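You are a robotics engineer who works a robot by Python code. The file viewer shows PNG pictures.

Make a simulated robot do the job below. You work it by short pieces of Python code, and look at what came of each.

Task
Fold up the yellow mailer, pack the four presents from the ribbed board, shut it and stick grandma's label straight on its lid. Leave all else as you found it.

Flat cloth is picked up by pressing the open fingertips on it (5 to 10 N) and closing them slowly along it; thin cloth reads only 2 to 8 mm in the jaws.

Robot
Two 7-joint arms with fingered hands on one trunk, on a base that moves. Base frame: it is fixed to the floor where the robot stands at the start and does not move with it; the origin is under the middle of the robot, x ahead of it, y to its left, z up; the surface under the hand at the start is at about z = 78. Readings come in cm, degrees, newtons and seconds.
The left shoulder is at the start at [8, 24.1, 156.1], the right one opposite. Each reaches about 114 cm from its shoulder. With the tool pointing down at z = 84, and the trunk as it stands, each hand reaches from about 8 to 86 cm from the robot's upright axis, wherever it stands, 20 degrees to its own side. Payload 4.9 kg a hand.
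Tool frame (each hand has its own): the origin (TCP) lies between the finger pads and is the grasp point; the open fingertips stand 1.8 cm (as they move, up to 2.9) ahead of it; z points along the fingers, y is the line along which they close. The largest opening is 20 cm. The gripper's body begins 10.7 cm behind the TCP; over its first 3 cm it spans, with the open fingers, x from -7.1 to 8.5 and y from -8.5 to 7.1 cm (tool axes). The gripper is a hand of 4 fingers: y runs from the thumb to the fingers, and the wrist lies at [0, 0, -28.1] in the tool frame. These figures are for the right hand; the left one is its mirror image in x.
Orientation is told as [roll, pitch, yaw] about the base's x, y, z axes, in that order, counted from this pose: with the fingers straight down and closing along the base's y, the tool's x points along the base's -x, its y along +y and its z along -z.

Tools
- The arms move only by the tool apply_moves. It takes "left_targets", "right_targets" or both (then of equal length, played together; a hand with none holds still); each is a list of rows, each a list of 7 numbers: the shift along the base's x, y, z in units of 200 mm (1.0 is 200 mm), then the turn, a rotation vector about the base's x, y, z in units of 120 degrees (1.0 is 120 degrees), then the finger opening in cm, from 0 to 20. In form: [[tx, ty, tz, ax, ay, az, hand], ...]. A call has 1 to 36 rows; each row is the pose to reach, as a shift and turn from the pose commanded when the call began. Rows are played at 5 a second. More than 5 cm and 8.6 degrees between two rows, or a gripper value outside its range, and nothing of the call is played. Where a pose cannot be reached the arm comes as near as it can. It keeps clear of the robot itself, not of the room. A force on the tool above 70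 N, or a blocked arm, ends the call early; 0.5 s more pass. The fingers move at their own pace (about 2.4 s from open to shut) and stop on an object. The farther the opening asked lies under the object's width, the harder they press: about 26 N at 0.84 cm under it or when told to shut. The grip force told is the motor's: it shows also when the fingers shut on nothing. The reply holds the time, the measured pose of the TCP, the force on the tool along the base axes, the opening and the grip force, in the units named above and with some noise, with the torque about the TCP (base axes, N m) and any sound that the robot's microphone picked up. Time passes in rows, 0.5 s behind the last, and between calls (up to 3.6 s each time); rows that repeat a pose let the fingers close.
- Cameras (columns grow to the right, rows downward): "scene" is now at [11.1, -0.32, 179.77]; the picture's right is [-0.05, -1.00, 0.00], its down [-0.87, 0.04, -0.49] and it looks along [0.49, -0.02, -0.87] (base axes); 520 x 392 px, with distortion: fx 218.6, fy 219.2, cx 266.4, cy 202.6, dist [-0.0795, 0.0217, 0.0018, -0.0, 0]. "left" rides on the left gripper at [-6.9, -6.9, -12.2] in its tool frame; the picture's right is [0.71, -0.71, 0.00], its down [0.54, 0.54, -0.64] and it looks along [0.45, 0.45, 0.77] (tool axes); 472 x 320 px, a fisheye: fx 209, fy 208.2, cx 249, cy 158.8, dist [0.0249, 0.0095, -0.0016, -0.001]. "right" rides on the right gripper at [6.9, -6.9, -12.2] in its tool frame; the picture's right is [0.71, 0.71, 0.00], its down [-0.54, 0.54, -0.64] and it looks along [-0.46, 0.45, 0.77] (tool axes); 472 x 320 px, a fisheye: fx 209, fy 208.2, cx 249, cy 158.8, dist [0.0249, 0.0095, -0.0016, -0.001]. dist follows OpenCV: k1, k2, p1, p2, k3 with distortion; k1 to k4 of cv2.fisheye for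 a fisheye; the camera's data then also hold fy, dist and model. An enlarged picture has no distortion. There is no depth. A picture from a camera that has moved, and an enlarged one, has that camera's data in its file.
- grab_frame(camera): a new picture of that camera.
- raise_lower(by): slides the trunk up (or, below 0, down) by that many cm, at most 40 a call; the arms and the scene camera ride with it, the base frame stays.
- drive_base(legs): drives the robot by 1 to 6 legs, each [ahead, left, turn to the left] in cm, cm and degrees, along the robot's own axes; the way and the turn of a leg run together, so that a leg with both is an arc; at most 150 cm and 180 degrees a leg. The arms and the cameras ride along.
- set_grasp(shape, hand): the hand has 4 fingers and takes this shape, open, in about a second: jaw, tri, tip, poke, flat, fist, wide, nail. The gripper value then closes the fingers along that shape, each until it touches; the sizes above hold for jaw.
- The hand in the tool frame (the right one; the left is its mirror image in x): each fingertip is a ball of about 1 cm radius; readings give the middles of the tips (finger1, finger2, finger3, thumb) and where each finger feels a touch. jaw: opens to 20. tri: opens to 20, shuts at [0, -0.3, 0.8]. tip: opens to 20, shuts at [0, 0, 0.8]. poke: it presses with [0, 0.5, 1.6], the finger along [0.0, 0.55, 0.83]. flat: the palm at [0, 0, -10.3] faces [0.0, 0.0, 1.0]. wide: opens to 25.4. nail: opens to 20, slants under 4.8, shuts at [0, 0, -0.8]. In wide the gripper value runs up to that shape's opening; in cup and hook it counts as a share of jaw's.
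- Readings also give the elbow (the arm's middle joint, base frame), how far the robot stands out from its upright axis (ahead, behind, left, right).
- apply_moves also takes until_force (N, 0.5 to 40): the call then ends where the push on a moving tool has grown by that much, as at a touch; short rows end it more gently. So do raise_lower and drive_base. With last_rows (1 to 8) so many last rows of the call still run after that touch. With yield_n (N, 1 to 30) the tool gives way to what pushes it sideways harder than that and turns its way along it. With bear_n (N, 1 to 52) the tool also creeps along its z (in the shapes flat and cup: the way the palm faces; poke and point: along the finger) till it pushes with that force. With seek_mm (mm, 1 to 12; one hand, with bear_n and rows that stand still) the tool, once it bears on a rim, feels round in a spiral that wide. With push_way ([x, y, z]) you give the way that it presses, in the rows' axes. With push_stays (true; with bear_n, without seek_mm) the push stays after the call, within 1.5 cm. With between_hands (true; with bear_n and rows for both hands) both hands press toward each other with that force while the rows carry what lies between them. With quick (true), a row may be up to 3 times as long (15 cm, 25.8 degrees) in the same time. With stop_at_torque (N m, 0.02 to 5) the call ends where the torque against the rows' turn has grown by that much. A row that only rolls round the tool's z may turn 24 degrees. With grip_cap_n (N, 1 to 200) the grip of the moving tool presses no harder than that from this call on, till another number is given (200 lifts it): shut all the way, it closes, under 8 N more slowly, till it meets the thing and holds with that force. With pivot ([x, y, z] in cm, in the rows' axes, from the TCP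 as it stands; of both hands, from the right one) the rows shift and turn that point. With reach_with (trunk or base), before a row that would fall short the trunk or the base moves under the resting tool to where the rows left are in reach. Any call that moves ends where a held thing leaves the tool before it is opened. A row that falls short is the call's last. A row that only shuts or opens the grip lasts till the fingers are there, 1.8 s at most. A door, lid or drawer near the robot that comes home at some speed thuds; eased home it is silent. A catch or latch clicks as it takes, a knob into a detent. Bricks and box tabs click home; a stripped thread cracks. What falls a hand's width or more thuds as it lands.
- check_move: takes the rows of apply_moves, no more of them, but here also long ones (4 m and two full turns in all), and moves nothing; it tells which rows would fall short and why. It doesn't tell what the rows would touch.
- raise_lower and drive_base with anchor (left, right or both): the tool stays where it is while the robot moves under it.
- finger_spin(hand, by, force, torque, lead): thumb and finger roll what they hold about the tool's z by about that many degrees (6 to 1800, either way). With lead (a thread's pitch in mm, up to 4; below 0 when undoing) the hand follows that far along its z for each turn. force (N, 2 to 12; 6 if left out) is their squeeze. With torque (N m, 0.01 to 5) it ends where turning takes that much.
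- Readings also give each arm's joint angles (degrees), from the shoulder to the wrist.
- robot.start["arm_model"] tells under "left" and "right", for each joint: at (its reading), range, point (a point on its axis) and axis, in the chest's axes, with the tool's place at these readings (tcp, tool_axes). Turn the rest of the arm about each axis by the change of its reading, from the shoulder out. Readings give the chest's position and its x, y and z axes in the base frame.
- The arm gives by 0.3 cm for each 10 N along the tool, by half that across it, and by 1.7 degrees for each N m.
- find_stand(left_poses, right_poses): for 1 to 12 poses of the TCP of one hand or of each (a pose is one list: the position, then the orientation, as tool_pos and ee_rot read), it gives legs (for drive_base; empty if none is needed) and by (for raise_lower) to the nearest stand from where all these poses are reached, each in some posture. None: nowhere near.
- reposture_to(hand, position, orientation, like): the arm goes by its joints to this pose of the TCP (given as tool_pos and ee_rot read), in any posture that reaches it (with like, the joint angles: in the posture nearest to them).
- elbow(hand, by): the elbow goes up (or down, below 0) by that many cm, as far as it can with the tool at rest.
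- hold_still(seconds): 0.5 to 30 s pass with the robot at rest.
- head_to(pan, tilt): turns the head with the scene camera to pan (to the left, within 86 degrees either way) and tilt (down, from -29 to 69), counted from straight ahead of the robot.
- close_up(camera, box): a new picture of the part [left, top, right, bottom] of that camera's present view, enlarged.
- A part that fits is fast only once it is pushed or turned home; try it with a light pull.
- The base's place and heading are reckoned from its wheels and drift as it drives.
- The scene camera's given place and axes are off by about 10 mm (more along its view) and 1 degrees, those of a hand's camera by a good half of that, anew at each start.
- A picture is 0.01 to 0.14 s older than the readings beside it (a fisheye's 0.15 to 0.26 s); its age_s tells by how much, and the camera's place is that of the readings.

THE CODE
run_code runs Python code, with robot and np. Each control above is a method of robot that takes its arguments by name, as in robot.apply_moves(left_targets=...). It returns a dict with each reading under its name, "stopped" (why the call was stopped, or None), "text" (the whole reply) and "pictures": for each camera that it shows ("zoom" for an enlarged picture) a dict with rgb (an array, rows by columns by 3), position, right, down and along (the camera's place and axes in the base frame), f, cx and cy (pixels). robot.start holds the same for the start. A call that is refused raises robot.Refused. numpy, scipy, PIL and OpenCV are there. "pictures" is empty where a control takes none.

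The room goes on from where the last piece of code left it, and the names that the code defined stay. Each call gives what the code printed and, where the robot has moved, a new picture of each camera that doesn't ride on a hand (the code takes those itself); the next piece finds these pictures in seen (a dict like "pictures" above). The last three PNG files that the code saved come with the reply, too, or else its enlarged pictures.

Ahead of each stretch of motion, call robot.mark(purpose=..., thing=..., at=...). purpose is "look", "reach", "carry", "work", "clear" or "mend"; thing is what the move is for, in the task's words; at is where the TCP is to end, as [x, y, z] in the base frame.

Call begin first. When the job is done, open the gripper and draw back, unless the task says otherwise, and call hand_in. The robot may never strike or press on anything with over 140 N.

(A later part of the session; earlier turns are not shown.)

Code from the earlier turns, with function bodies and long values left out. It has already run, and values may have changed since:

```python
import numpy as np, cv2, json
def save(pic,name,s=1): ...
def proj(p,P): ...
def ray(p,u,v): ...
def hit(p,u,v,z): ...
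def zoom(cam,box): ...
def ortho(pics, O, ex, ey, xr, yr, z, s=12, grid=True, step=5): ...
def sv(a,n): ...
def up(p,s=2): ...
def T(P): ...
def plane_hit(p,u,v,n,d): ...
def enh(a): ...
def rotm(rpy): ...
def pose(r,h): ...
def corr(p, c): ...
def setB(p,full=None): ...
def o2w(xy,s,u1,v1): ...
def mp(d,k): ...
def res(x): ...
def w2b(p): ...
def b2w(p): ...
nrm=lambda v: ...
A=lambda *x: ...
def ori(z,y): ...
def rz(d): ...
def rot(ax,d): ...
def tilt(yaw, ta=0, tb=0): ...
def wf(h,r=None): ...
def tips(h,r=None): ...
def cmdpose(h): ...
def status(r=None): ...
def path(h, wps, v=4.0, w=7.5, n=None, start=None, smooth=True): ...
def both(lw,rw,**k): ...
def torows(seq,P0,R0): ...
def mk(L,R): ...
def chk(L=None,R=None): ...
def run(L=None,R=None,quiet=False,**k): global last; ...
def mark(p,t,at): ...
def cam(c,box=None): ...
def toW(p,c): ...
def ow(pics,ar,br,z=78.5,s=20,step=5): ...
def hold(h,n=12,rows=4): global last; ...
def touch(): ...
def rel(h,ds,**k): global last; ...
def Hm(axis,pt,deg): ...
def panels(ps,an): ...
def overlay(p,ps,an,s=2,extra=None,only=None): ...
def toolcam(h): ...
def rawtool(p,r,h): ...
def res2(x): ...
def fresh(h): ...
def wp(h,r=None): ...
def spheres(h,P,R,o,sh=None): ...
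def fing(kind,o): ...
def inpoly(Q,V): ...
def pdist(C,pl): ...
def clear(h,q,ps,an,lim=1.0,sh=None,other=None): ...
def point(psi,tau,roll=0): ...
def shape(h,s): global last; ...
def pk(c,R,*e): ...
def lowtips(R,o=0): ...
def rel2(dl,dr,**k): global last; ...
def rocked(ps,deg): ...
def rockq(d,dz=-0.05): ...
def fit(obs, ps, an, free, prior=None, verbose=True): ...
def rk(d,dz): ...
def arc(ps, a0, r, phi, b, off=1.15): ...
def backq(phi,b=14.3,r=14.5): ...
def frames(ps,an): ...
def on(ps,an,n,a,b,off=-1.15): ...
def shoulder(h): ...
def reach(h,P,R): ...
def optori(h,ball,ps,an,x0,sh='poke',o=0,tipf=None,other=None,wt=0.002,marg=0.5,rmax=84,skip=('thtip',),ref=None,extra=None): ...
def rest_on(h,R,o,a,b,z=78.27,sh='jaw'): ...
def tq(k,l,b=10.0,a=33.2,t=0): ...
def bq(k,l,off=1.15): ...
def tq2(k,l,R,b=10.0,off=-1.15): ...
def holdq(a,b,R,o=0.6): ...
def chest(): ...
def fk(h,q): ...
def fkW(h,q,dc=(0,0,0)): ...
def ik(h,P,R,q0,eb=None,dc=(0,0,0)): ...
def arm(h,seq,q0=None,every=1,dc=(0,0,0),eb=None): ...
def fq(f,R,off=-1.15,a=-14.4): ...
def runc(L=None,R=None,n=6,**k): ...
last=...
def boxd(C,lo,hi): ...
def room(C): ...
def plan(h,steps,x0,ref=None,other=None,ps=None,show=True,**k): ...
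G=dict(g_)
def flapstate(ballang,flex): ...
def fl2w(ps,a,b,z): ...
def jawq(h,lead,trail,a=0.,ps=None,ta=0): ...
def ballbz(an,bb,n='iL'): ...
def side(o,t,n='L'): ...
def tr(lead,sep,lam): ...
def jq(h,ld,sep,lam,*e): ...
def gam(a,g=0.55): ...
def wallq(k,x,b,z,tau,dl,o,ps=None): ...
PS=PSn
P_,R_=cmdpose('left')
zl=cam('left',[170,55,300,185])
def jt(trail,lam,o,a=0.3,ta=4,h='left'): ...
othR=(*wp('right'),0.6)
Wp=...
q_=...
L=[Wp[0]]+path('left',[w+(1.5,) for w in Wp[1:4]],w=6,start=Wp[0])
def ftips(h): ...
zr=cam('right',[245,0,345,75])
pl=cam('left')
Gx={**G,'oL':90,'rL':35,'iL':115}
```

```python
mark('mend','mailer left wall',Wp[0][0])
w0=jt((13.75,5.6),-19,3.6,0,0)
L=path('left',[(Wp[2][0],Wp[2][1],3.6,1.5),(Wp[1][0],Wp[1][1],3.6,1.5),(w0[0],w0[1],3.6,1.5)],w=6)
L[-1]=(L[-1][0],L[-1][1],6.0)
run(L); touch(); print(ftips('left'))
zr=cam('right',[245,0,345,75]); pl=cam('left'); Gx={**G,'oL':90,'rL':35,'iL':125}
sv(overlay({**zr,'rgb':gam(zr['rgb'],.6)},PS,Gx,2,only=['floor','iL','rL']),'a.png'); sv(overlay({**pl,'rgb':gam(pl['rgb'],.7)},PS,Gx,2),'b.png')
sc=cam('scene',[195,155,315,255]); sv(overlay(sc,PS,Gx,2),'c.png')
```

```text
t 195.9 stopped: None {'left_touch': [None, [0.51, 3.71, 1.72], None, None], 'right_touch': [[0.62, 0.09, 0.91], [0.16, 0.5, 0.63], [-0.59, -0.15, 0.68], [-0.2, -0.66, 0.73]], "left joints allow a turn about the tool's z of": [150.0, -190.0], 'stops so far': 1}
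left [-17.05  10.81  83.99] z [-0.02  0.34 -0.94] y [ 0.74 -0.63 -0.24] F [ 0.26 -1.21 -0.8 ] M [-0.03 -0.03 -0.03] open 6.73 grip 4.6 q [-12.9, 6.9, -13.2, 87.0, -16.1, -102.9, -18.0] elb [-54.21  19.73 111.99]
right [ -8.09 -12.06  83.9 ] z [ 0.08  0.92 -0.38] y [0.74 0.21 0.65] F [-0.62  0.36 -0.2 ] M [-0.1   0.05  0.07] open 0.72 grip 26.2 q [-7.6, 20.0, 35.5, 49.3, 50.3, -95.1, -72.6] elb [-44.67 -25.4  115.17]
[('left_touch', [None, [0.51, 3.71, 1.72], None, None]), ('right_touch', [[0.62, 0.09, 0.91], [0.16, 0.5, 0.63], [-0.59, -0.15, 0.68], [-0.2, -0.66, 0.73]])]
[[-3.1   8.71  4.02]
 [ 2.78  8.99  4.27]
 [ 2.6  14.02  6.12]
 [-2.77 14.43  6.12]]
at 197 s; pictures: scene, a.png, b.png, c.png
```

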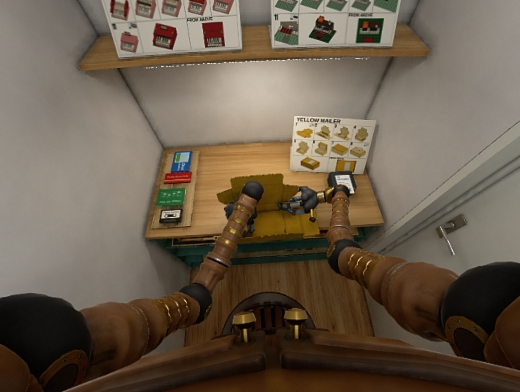

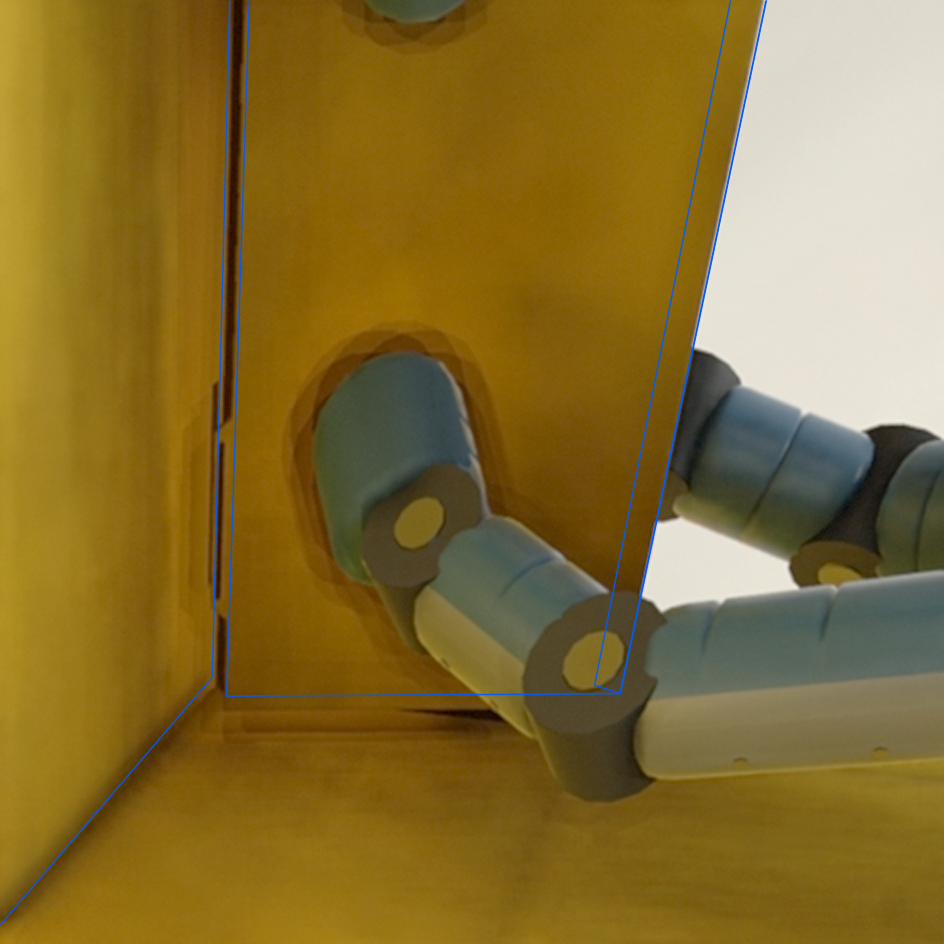

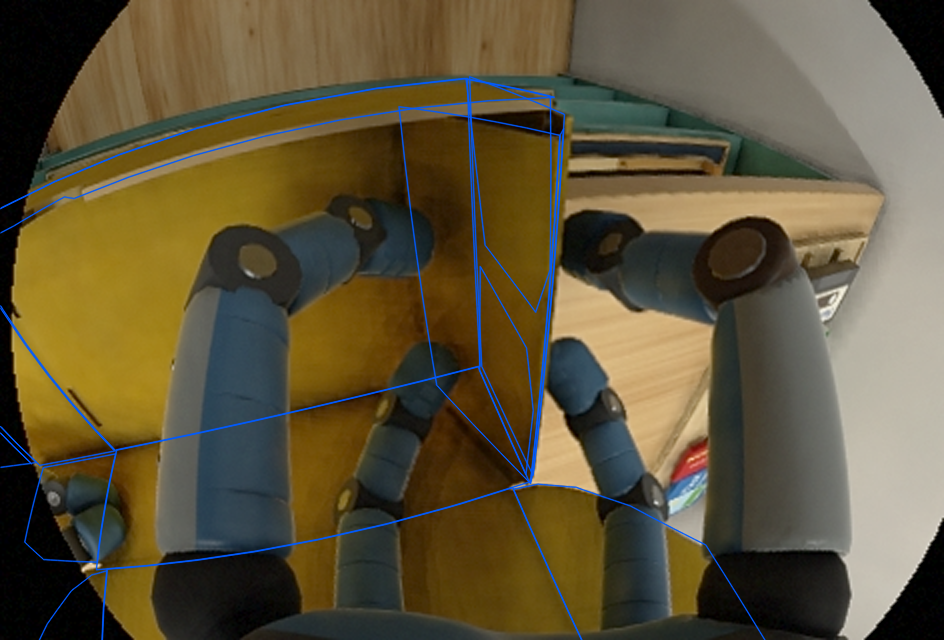

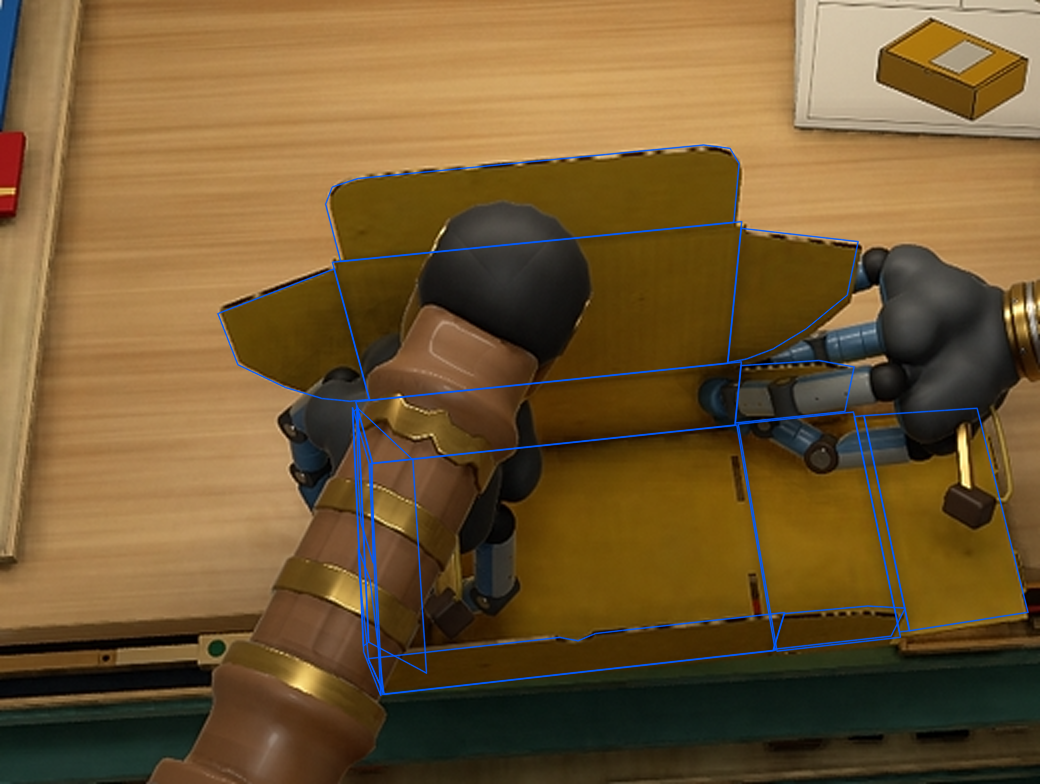

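```python
o_=7.4
Wp=[jt((14.6,6.6),-21,o_,0,0),jt((14.2,8.7),-31,o_,0.1,1),jt((13.5,9.85),-37,o_,.2,1),jt((12.6,9.85),-39,o_,.3,1)]
q_=last['left_joint angles']
for q in Wp:
    q_,el,er=ik('left',q[0],q[1],q_,eb=18)
    print({k:v for k,v in clear('left',q,PS,{**G,'oL':90,'rL':22,'iL':112},lim=1.2,other=othR).items() if k[:2] not in ('ef','ek','oL','iL')},np.round(q_).astype(int))
mark('work','press mailer left wall tabs home',Wp[3][0])
L=[Wp[0]]+path('left',[w+(1.5,) for w in Wp[1:4]],w=6,start=Wp[0])
run(L); touch(); print(ftips('left'))
zr=cam('right',[245,0,345,75]); pl=cam('left'); Gx={**G,'oL':90,'rL':22,'iL':112}
sv(overlay({**zr,'rgb':gam(zr['rgb'],.6)},PS,Gx,2,only=['floor','iL','rL']),'a.png'); sv(overlay({**pl,'rgb':gam(pl['rgb'],.7)},PS,Gx,2),'b.png')
```

```text
{'wL:f3m': 1.1, 'rL:f3d': 1.1, 'rL:thd': 1.1} [ -27    8    2   86  -19 -103  -20]
{'rL:f3d': 1.1, 'rL:f3tip': 0.9, 'rL:thd': 1.1, 'rL:thtip': 0.9} [ -16   11  -17   81  -24 -108  -14]
{'l:f2m': 1.1, 'rL:f3tip': 0.9, 'rL:thtip': 0.8} [ -10   14  -29   77  -23 -112  -10]
{'k:f2m': 1.2, 'l:f2m': 1.0, 'rL:f3d': 1.1, 'rL:f3tip': 0.4, 'rL:thd': 1.0, 'rL:thtip': 0.3} [  -8   17  -36   74  -20 -114   -6]
t 198.6 stopped: None {'right_touch': [[0.58, 0.18, 0.81], [0.03, 0.5, 0.71], [-0.56, -0.12, 0.71], [-0.22, -0.59, 0.76]], "left joints allow a turn about the tool's z of": [170.0, -190.0], 'stops so far': 1}
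left [-16.78   8.81  86.71] z [-0.02  0.64 -0.77] y [ 0.74 -0.51 -0.44] F [ 0.26 -0.54  0.5 ] M [-0.04  0.    0.01] open 7.36 grip 0.1 q [-19.8, 14.7, -18.9, 74.5, -27.2, -112.7, -9.7] elb [-49.18  16.43 114.28]
right [ -8.13 -12.13  83.91] z [ 0.08  0.92 -0.38] y [0.74 0.2  0.64] F [ 0.55  0.93 -0.8 ] M [-0.12  0.08  0.  ] open 0.72 grip 26.0 q [-7.7, 19.9, 35.5, 49.5, 50.4, -95.0, -72.5] elb [-44.84 -25.66 115.31]
[('right_touch', [[0.58, 0.18, 0.81], [0.03, 0.5, 0.71], [-0.56, -0.12, 0.71], [-0.22, -0.59, 0.76]])]
[[-2.96  7.54  5.7 ]
 [ 3.6   7.48  5.67]
 [ 3.53 12.52 10.01]
 [-2.93 12.49  9.82]]
at 199 s; pictures: scene, a.png, b.png
```

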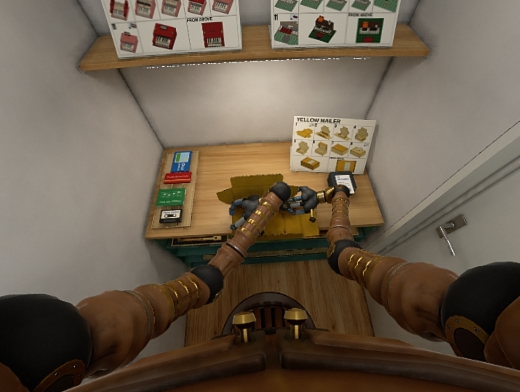

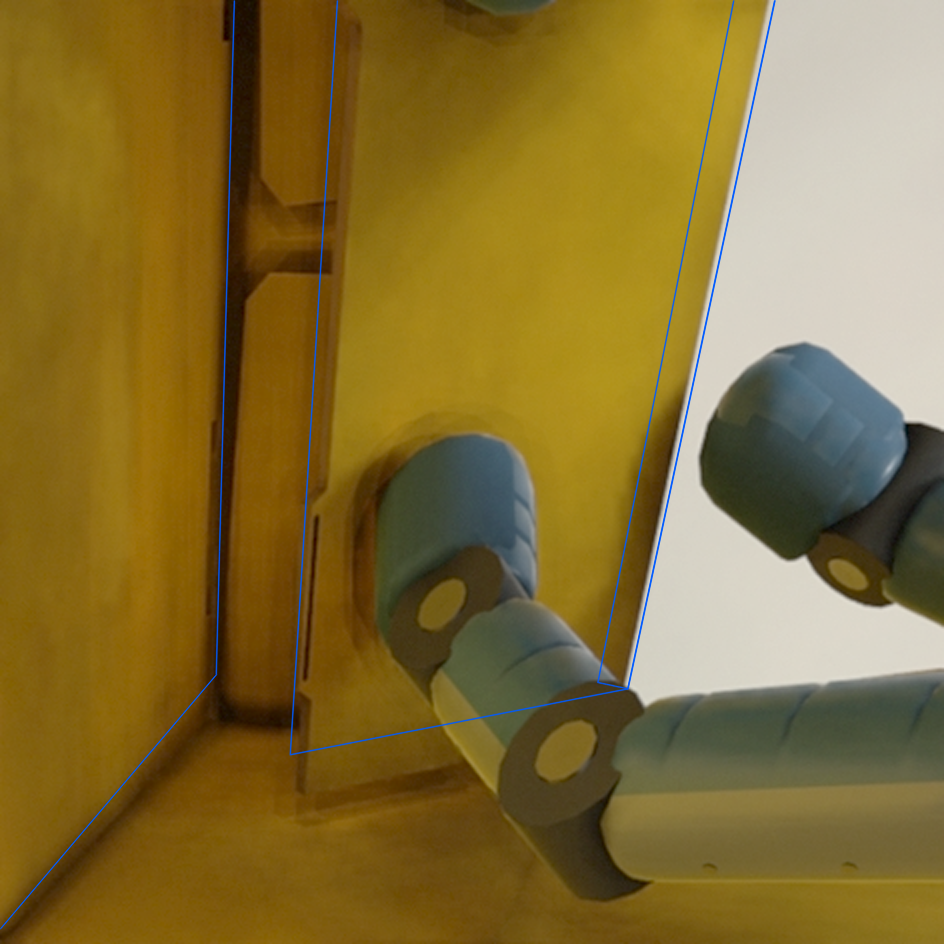

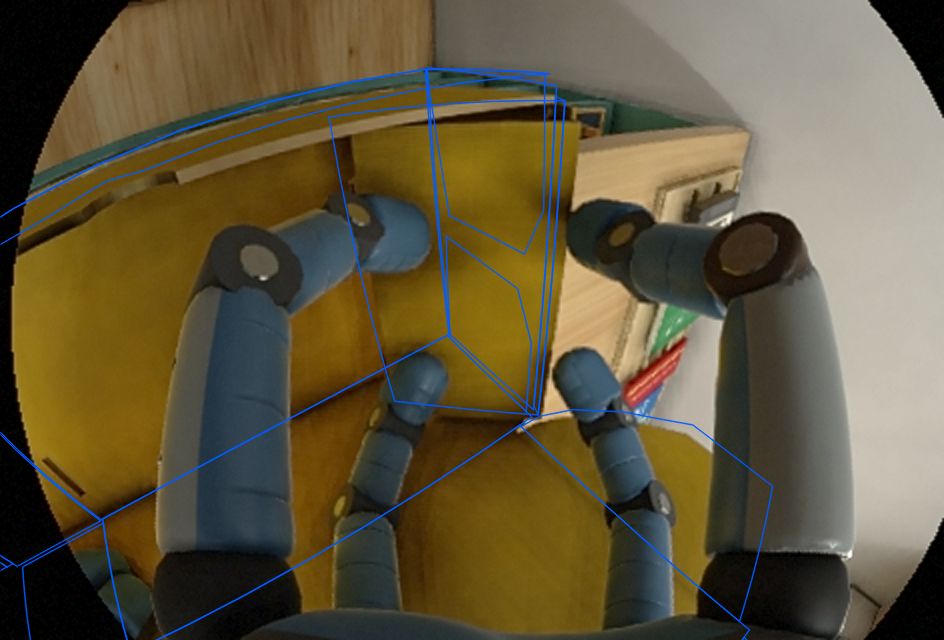

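```python
zl=cam('left',[245,25,315,95]); sc=cam('scene',[195,155,315,255]); zl2=cam('left',[235,175,305,245])
sv(overlay({**zl,'rgb':gam(zl['rgb'],.7)},PS,Gx,2),'a.png'); sv(overlay(sc,PS,Gx,2),'b.png'); sv(overlay({**zl2,'rgb':gam(zl2['rgb'],.7)},PS,Gx,2),'c.png')
```

```text
at 199 s; pictures: a.png, b.png, c.png
```

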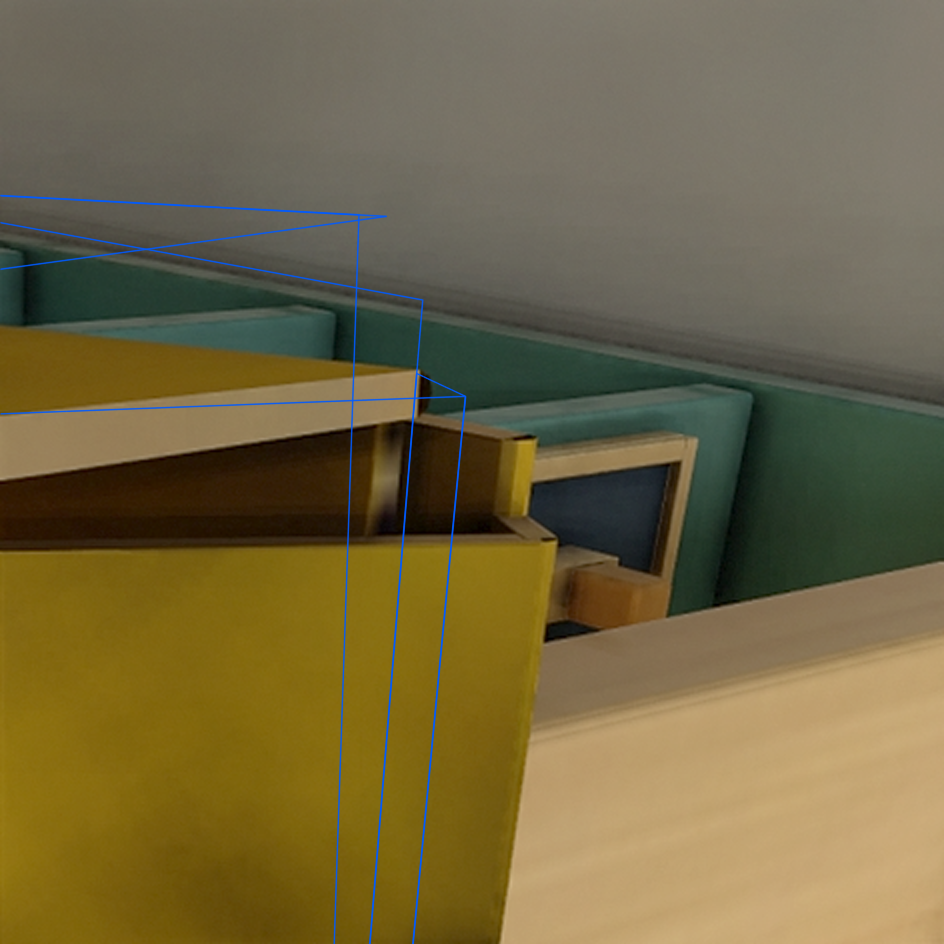

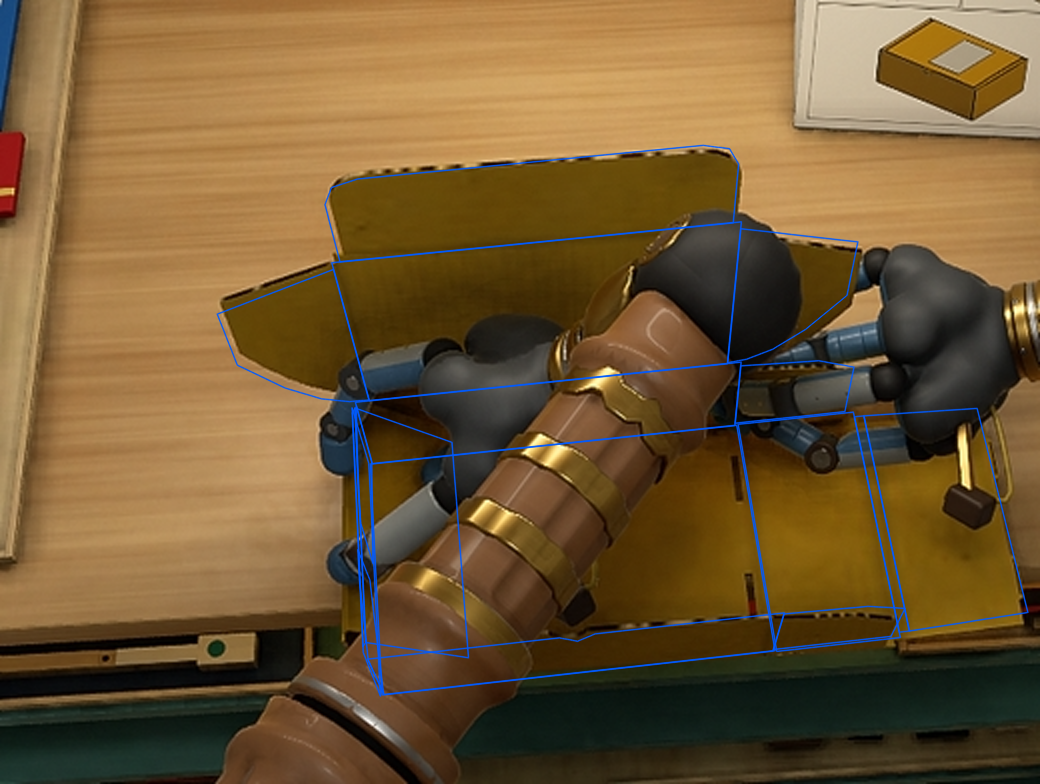

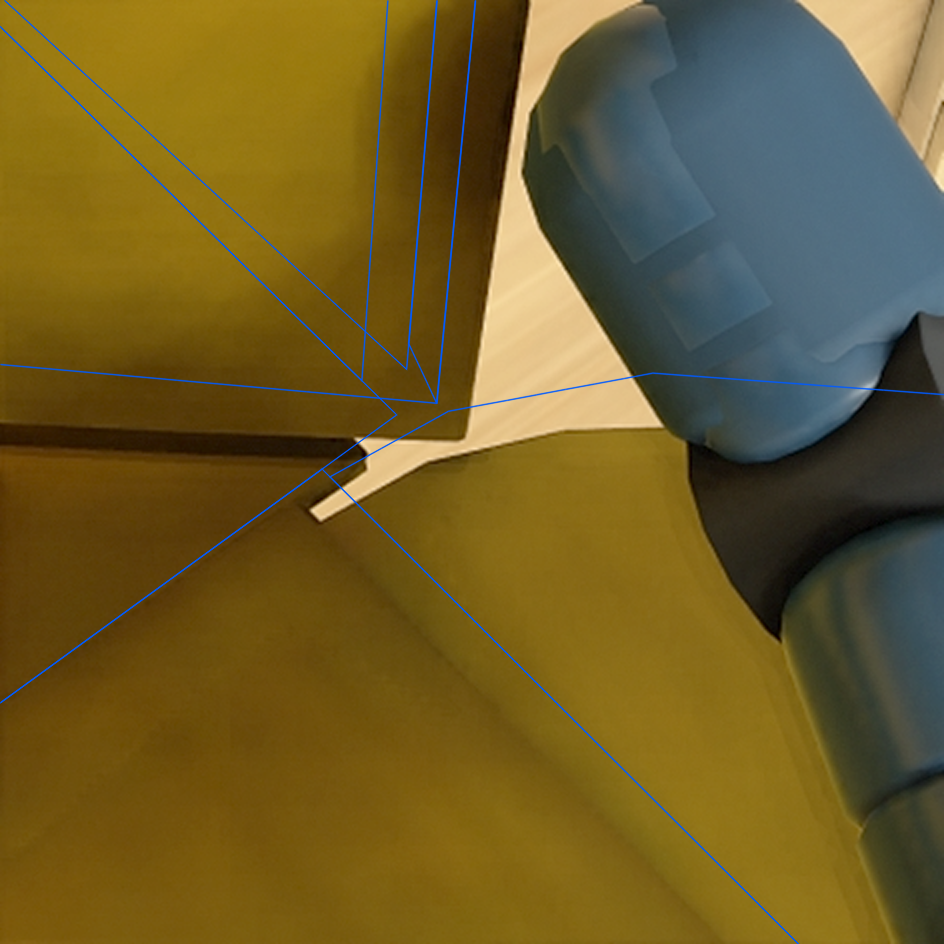

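```python
PSn,Gn=fit([(zl,2,[('f',5,(418,394)),('oL',1,(522,441)),('rL',0,(512,518)),('rL',1,(541,541)),('iL',(0,1),(100,543))]),
 (zl2,2,[('rL',2,(455,434)),('l',3,(310,510)),('k',3,(364,460))]),(pl,2,[('iL',1,(351,137))]),
 (zr,2,[('iL',2,(303,793)),('floor',2,(217,713)),('rL',(1,2),(757,0)),('rL',(1,2),(648,560))]),
 (sc,2,[('wL',5,(219,303)),('wR',5,(857,246)),('iR',1,(1023,613)),('rL',(1,2),(345,520))])],PS,Gx,['a','b','yaw','k','f','oL','rL','iL','l'],prior={'k':3,'f':3,'oL':6,'l':3})
pn_=panels((0,0,0,0),Gn); print(pn_['rL'][:2],pn_['iL'][1])
print((tips('left')-PSn[:3])@rz(PSn[3]))
sv(overlay({**zl,'rgb':gam(zl['rgb'],.7)},PSn,Gn,2),'a.png')
```

```text
{'a': (-16.05, 0.1), 'b': (-0.6, 0.1), 'yaw': (1.43, 0.2), 'k': (88.64, 1.3), 'f': (86.64, 1.1), 'oL': (84.87, 1.1), 'rL': (43.85, 9.4), 'iL': (91.53, 9.3), 'l': (1.31, 2.1)} rms cm 1.1
[[-7.7  13.1   7.82]
 [-7.7  12.7   8.33]] [-7.36  6.83  3.36]
[[-3.74  7.26  5.7 ]
 [ 2.83  7.36  5.67]
 [ 2.64 12.4  10.01]
 [-3.82 12.21  9.82]]
at 199 s; pictures: a.png
```

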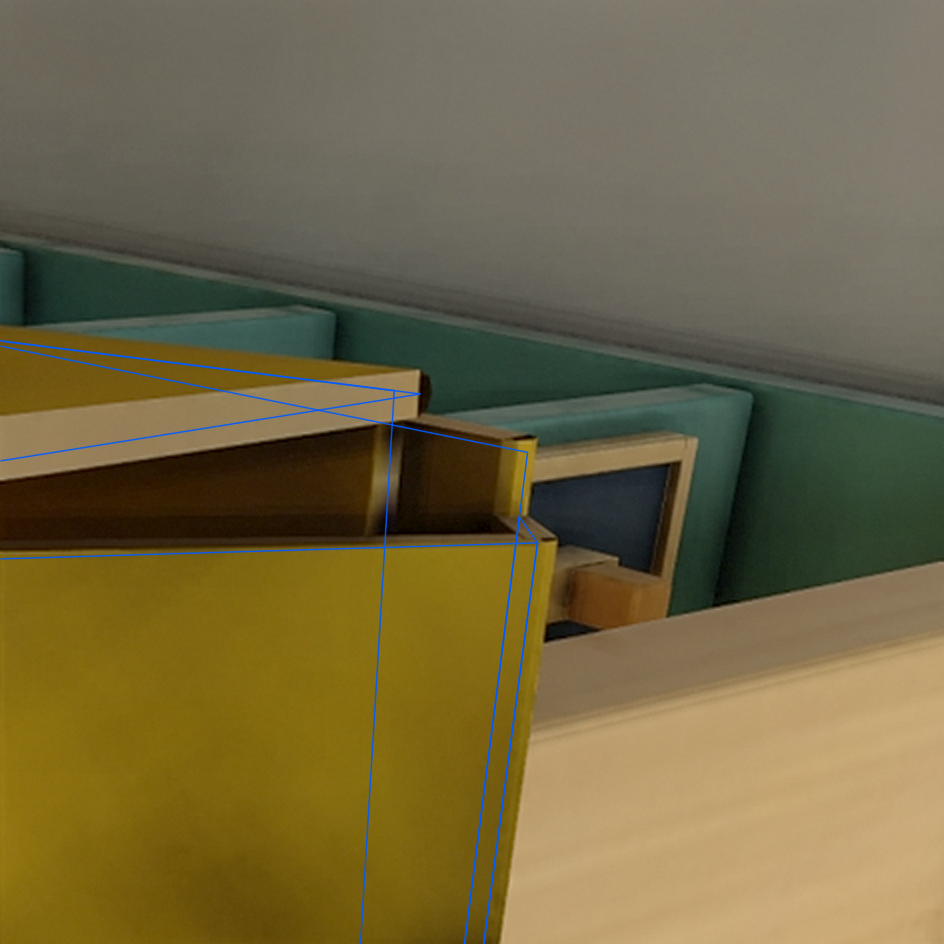

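```python
PS=PSn; G.update(k=88.6,l=1.3)
Wq=[jt(p_,-38.5,o_,0.1,0) for p_ in [(13.2,9.8),(13.1,9.45),(12.8,9.3),(12.5,9.15),(12.25,8.95),(12.1,8.7),(12.0,8.45),(11.95,8.2)]]
run(Wq,until_force=26); touch(); print(ftips('left')); print([l for l in last['text'].split('\n') if 'sound' in l or 'click' in l or 'heard' in l])
zr=cam('right',[245,0,345,75]); pl=cam('left'); Gx={**G,**side(90,180)}
sv(overlay({**zr,'rgb':gam(zr['rgb'],.6)},PS,Gx,2,only=['floor','iL','rL']),'a.png'); sv(overlay({**pl,'rgb':gam(pl['rgb'],.7)},PS,Gx,2),'b.png')
```

```text
t 200.9 stopped: None {'left_touch': [None, None, [4.36, 0.22, 1.21], [-0.38, -4.58, 1.37]], 'right_touch': [[0.63, 0.17, 0.73], [0.12, 0.47, 0.73], [-0.64, -0.1, 0.72], [-0.18, -0.59, 0.78]], "left joints allow a turn about the tool's z of": [170.0, -190.0], 'stops so far': 1}
left [-16.08   8.27  85.69] z [-0.03  0.63 -0.78] y [ 0.72 -0.53 -0.45] F [-0.16  1.7  16.7 ] M [0.53 0.34 0.09] open 7.42 grip 0.1 q [-20.2, 16.5, -18.8, 70.7, -25.7, -110.9, -10.3] elb [-47.98  15.74 114.01]
right [ -8.18 -12.02  83.94] z [ 0.08  0.92 -0.38] y [0.74 0.2  0.64] F [ 0.08 -0.63 -1.9 ] M [-0.1   0.07 -0.04] open 0.72 grip 25.9 q [-7.6, 20.0, 35.5, 49.1, 50.3, -94.9, -72.7] elb [-44.76 -25.45 115.34]
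[('left_touch', [None, None, [4.36, 0.22, 1.21], [-0.38, -4.58, 1.37]]), ('right_touch', [[0.63, 0.17, 0.73], [0.12, 0.47, 0.73], [-0.64, -0.1, 0.72], [-0.18, -0.59, 0.78]])]
[[-3.15  6.83  4.69]
 [ 3.4   6.72  4.54]
 [ 3.42 12.06  8.95]
 [-3.34 12.06  8.9 ]]
[]
at 201 s; pictures: scene, a.png, b.png
```

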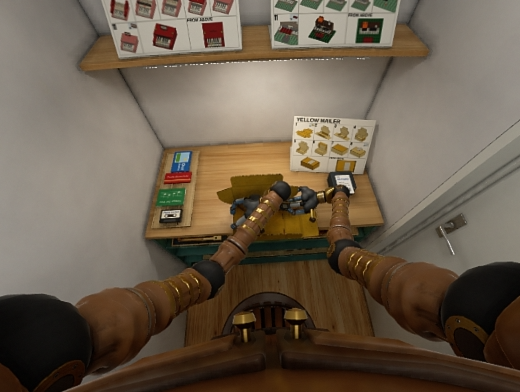

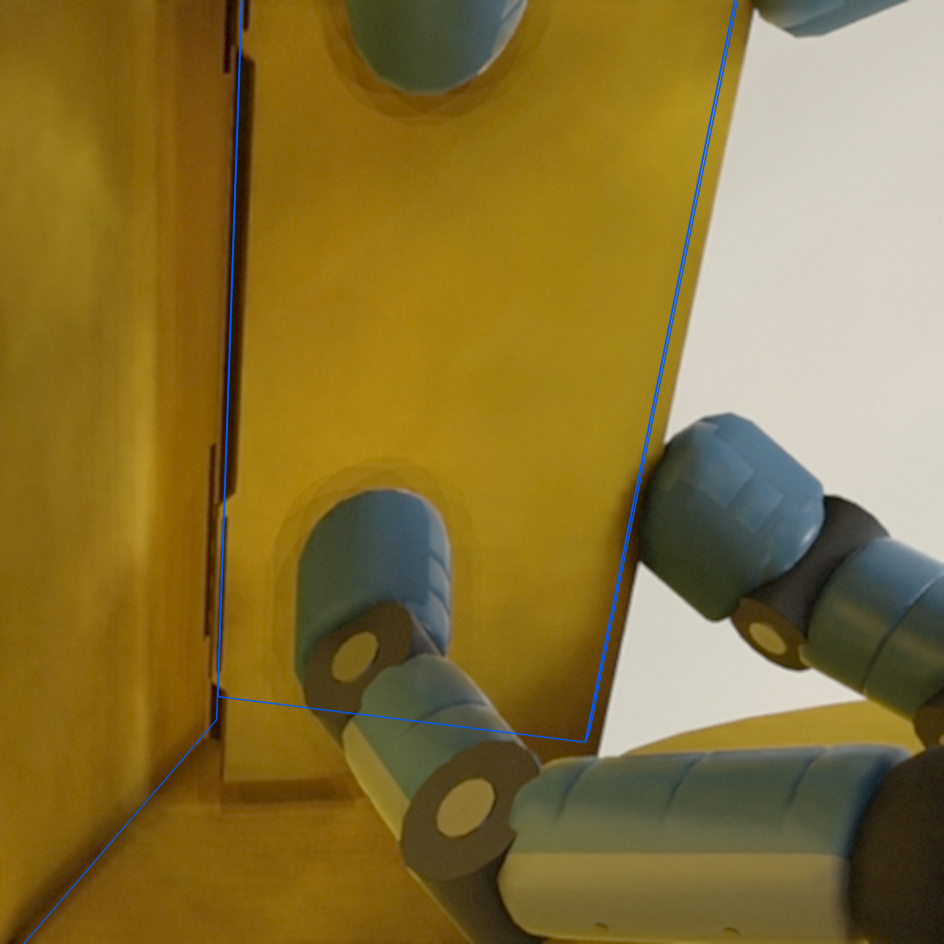

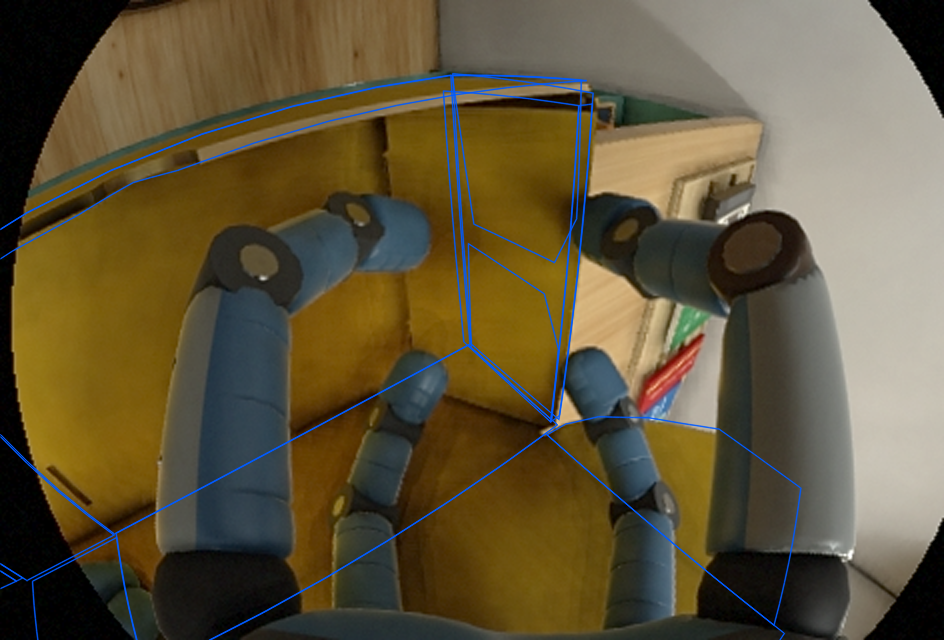

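```python
zl=cam('left',[270,25,320,75]); zl2=cam('left',[170,30,270,130])
PSn,Gn=fit([(pl,2,[('iL',1,(385,116))]),(zr,2,[('iL',2,(222,778)),('floor',2,(217,722))])],PS,{**G,'oL':90,'rL':70,'iL':85},['iL'])
sv(overlay({**zl,'rgb':gam(zl['rgb'],.7)},PS,Gn,2,only=['oL','rL','iL','f']),'a.png'); sv(enh(gam(up(zl2,2),.7)),'b.png'); print(zl['position']-PS[:3])
```

```text
{'iL': (81.54, 1.9)} rms cm 0.17
[-10.06   1.39  16.44]
at 201 s; pictures: a.png, b.png
```

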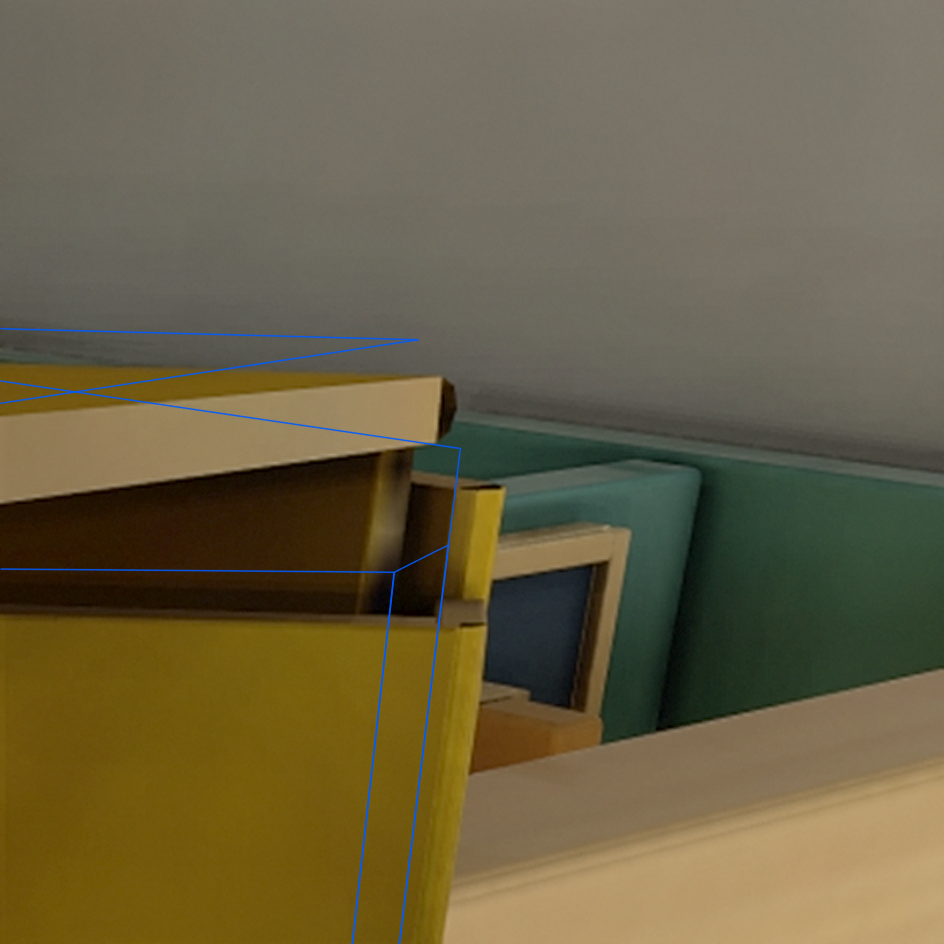

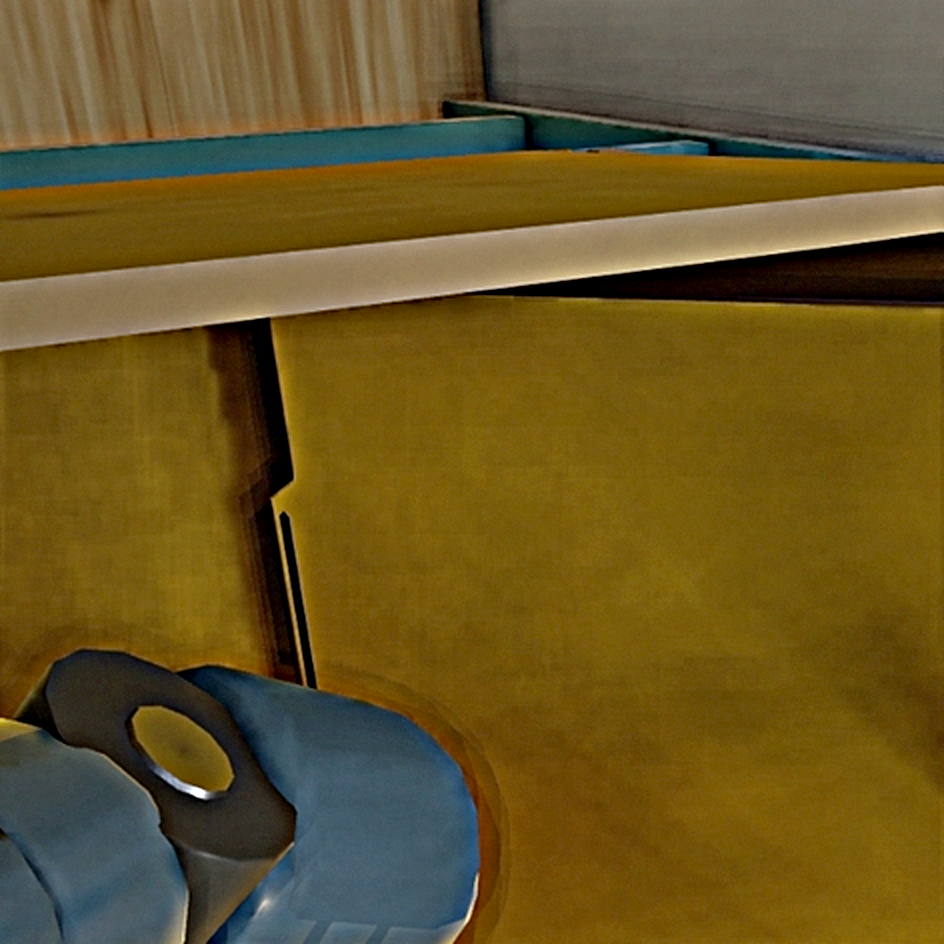

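```python
P_,R_=cmdpose('left')
L=[(P_+A(0,-0.1*i,-0.22*i),R_,o_) for i in range(1,5)]
run(L,until_force=18); touch(); print(ftips('left')); print([l for l in last['text'].split('\n') if 'sound' in l or 'click' in l or 'heard' in l])
zr=cam('right',[245,0,345,75]); pl=cam('left'); zl=cam('left',[275,25,325,75]); Gx={**G,**side(90,180)}
sv(overlay({**zr,'rgb':gam(zr['rgb'],.6)},PS,Gx,2,only=['floor','iL','rL']),'a.png'); sv(overlay({**pl,'rgb':gam(pl['rgb'],.7)},PS,Gx,2),'b.png'); sv(gam(up(zl,2),.7),'c.png')
```

```text
t 202.3 stopped: None {'left_touch': [None, None, [4.64, -0.15, 1.7], [-0.45, -5.29, 1.7]], 'right_touch': [[0.66, 0.08, 0.75], [0.11, 0.53, 0.73], [-0.58, -0.06, 0.75], [-0.16, -0.64, 0.73]], "left joints allow a turn about the tool's z of": [170.0, -180.0], 'stops so far': 1}
left [-15.96   7.95  85.31] z [-0.02  0.65 -0.76] y [ 0.71 -0.53 -0.47] F [ 4.05  7.88 31.8 ] M [ 1.13  0.6  -0.3 ] open 7.64 grip 5.2 q [-20.9, 17.6, -19.1, 68.2, -25.7, -110.7, -9.6] elb [-47.56  15.2  114.63]
right [ -8.17 -12.01  83.99] z [ 0.08  0.92 -0.38] y [0.74 0.2  0.65] F [-0.06 -2.15 -0.6 ] M [-0.13  0.01  0.  ] open 0.72 grip 26.1 q [-7.5, 20.1, 35.5, 49.0, 50.3, -94.9, -72.8] elb [-44.45 -25.53 115.28]
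[('left_touch', [None, None, [4.64, -0.15, 1.7], [-0.45, -5.29, 1.7]]), ('right_touch', [[0.66, 0.08, 0.75], [0.11, 0.53, 0.73], [-0.58, -0.06, 0.75], [-0.16, -0.64, 0.73]])]
[[-2.54  6.84  4.64]
 [ 3.04  6.88  4.63]
 [ 3.42 12.08  8.79]
 [-3.35 11.94  8.62]]
[]
at 203 s; pictures: scene, a.png, b.png, c.png
```

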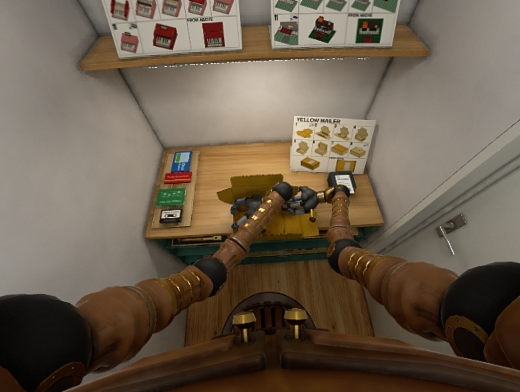

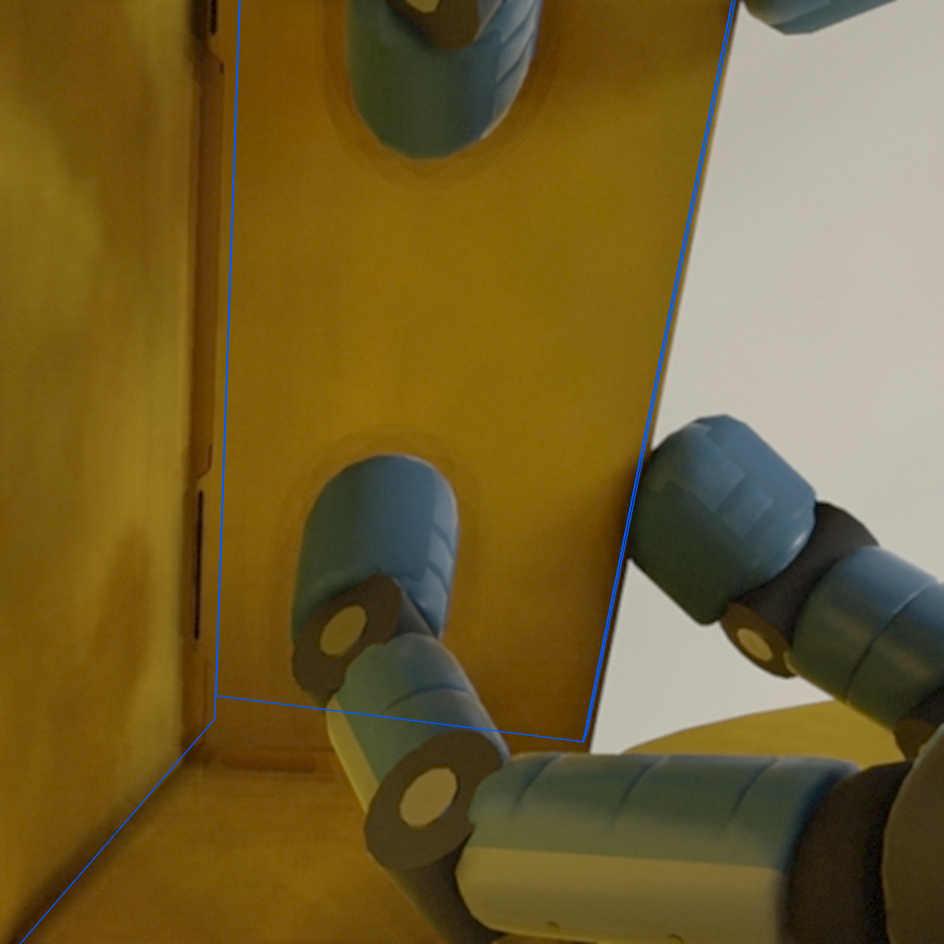

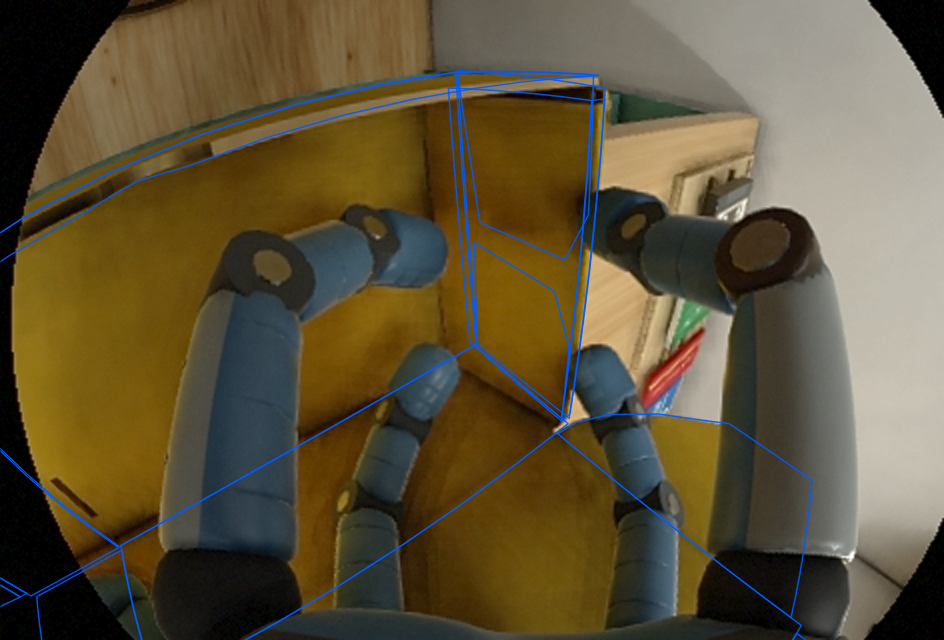

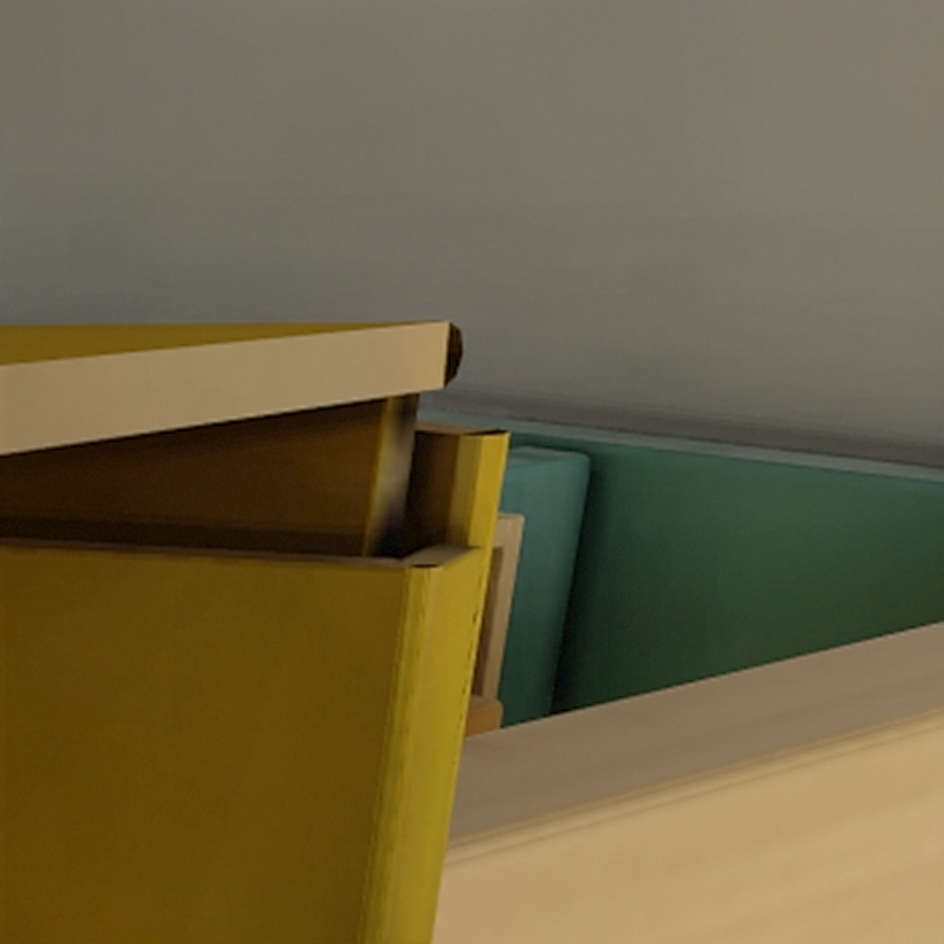

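```python
P_,R_=cmdpose('left')
L=[(P_+A(-0.05*i,-0.12*i,-0.2*i),R_,o_) for i in range(1,6)]
run(L,until_force=18); touch(); print(ftips('left')); print([l for l in last['text'].split('\n') if 'sound' in l or 'click' in l or 'heard' in l])
zr=cam('right',[245,0,345,75]); pl=cam('left'); zl=cam('left',[280,25,330,75]); Gx={**G,**side(90,180)}
sv(overlay({**zr,'rgb':gam(zr['rgb'],.6)},PS,Gx,2,only=['floor','iL','rL']),'a.png'); sv(overlay({**pl,'rgb':gam(pl['rgb'],.7)},PS,Gx,2),'b.png'); sv(gam(up(zl,2),.7),'c.png')
```

```text
t 204.7 stopped: stopped in row 5 (left hand): the force on the tool changed by as much as was asked; the commanded pose now lies on the row's line, as far along as the tool got {'left_touch': [None, None, [4.69, 0.02, 1.75], [-0.46, -5.09, 1.98]], 'right_touch': [[0.59, 0.11, 0.71], [0.12, 0.5, 0.69], [-0.6, -0.15, 0.72], [-0.17, -0.56, 0.64]], "left joints allow a turn about the tool's z of": [170.0, -190.0], 'stops so far': 1, 'stopped in row 5 (left hand)': "the force on the tool changed by as much as was asked; the commanded pose now lies on the row's line, as far along as the tool got"}
left [-15.84   7.77  85.37] z [-0.03  0.67 -0.74] y [ 0.7  -0.51 -0.5 ] F [ 1.04  6.07 11.8 ] M [0.34 0.09 0.01] open 7.33 grip 8.6 q [-21.6, 18.9, -19.5, 65.8, -25.8, -111.5, -9.6] elb [-46.62  14.71 115.05]
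right [ -8.21 -12.45  84.02] z [ 0.08  0.92 -0.38] y [0.74 0.2  0.64] F [ 1.52 -4.71 -1.9 ] M [-0.13 -0.02 -0.03] open 0.72 grip 26.2 q [-7.4, 20.0, 35.6, 49.5, 50.3, -95.2, -72.6] elb [-44.85 -25.76 115.06]
[('left_touch', [None, None, [4.69, 0.02, 1.75], [-0.46, -5.09, 1.98]]), ('right_touch', [[0.59, 0.11, 0.71], [0.12, 0.5, 0.69], [-0.6, -0.15, 0.72], [-0.17, -0.56, 0.64]])]
[[-2.18  6.57  4.98]
 [ 3.08  6.48  4.74]
 [ 3.58 11.45  8.9 ]
 [-2.88 11.23  8.81]]
[]
at 205 s; pictures: scene, a.png, b.png, c.png
```

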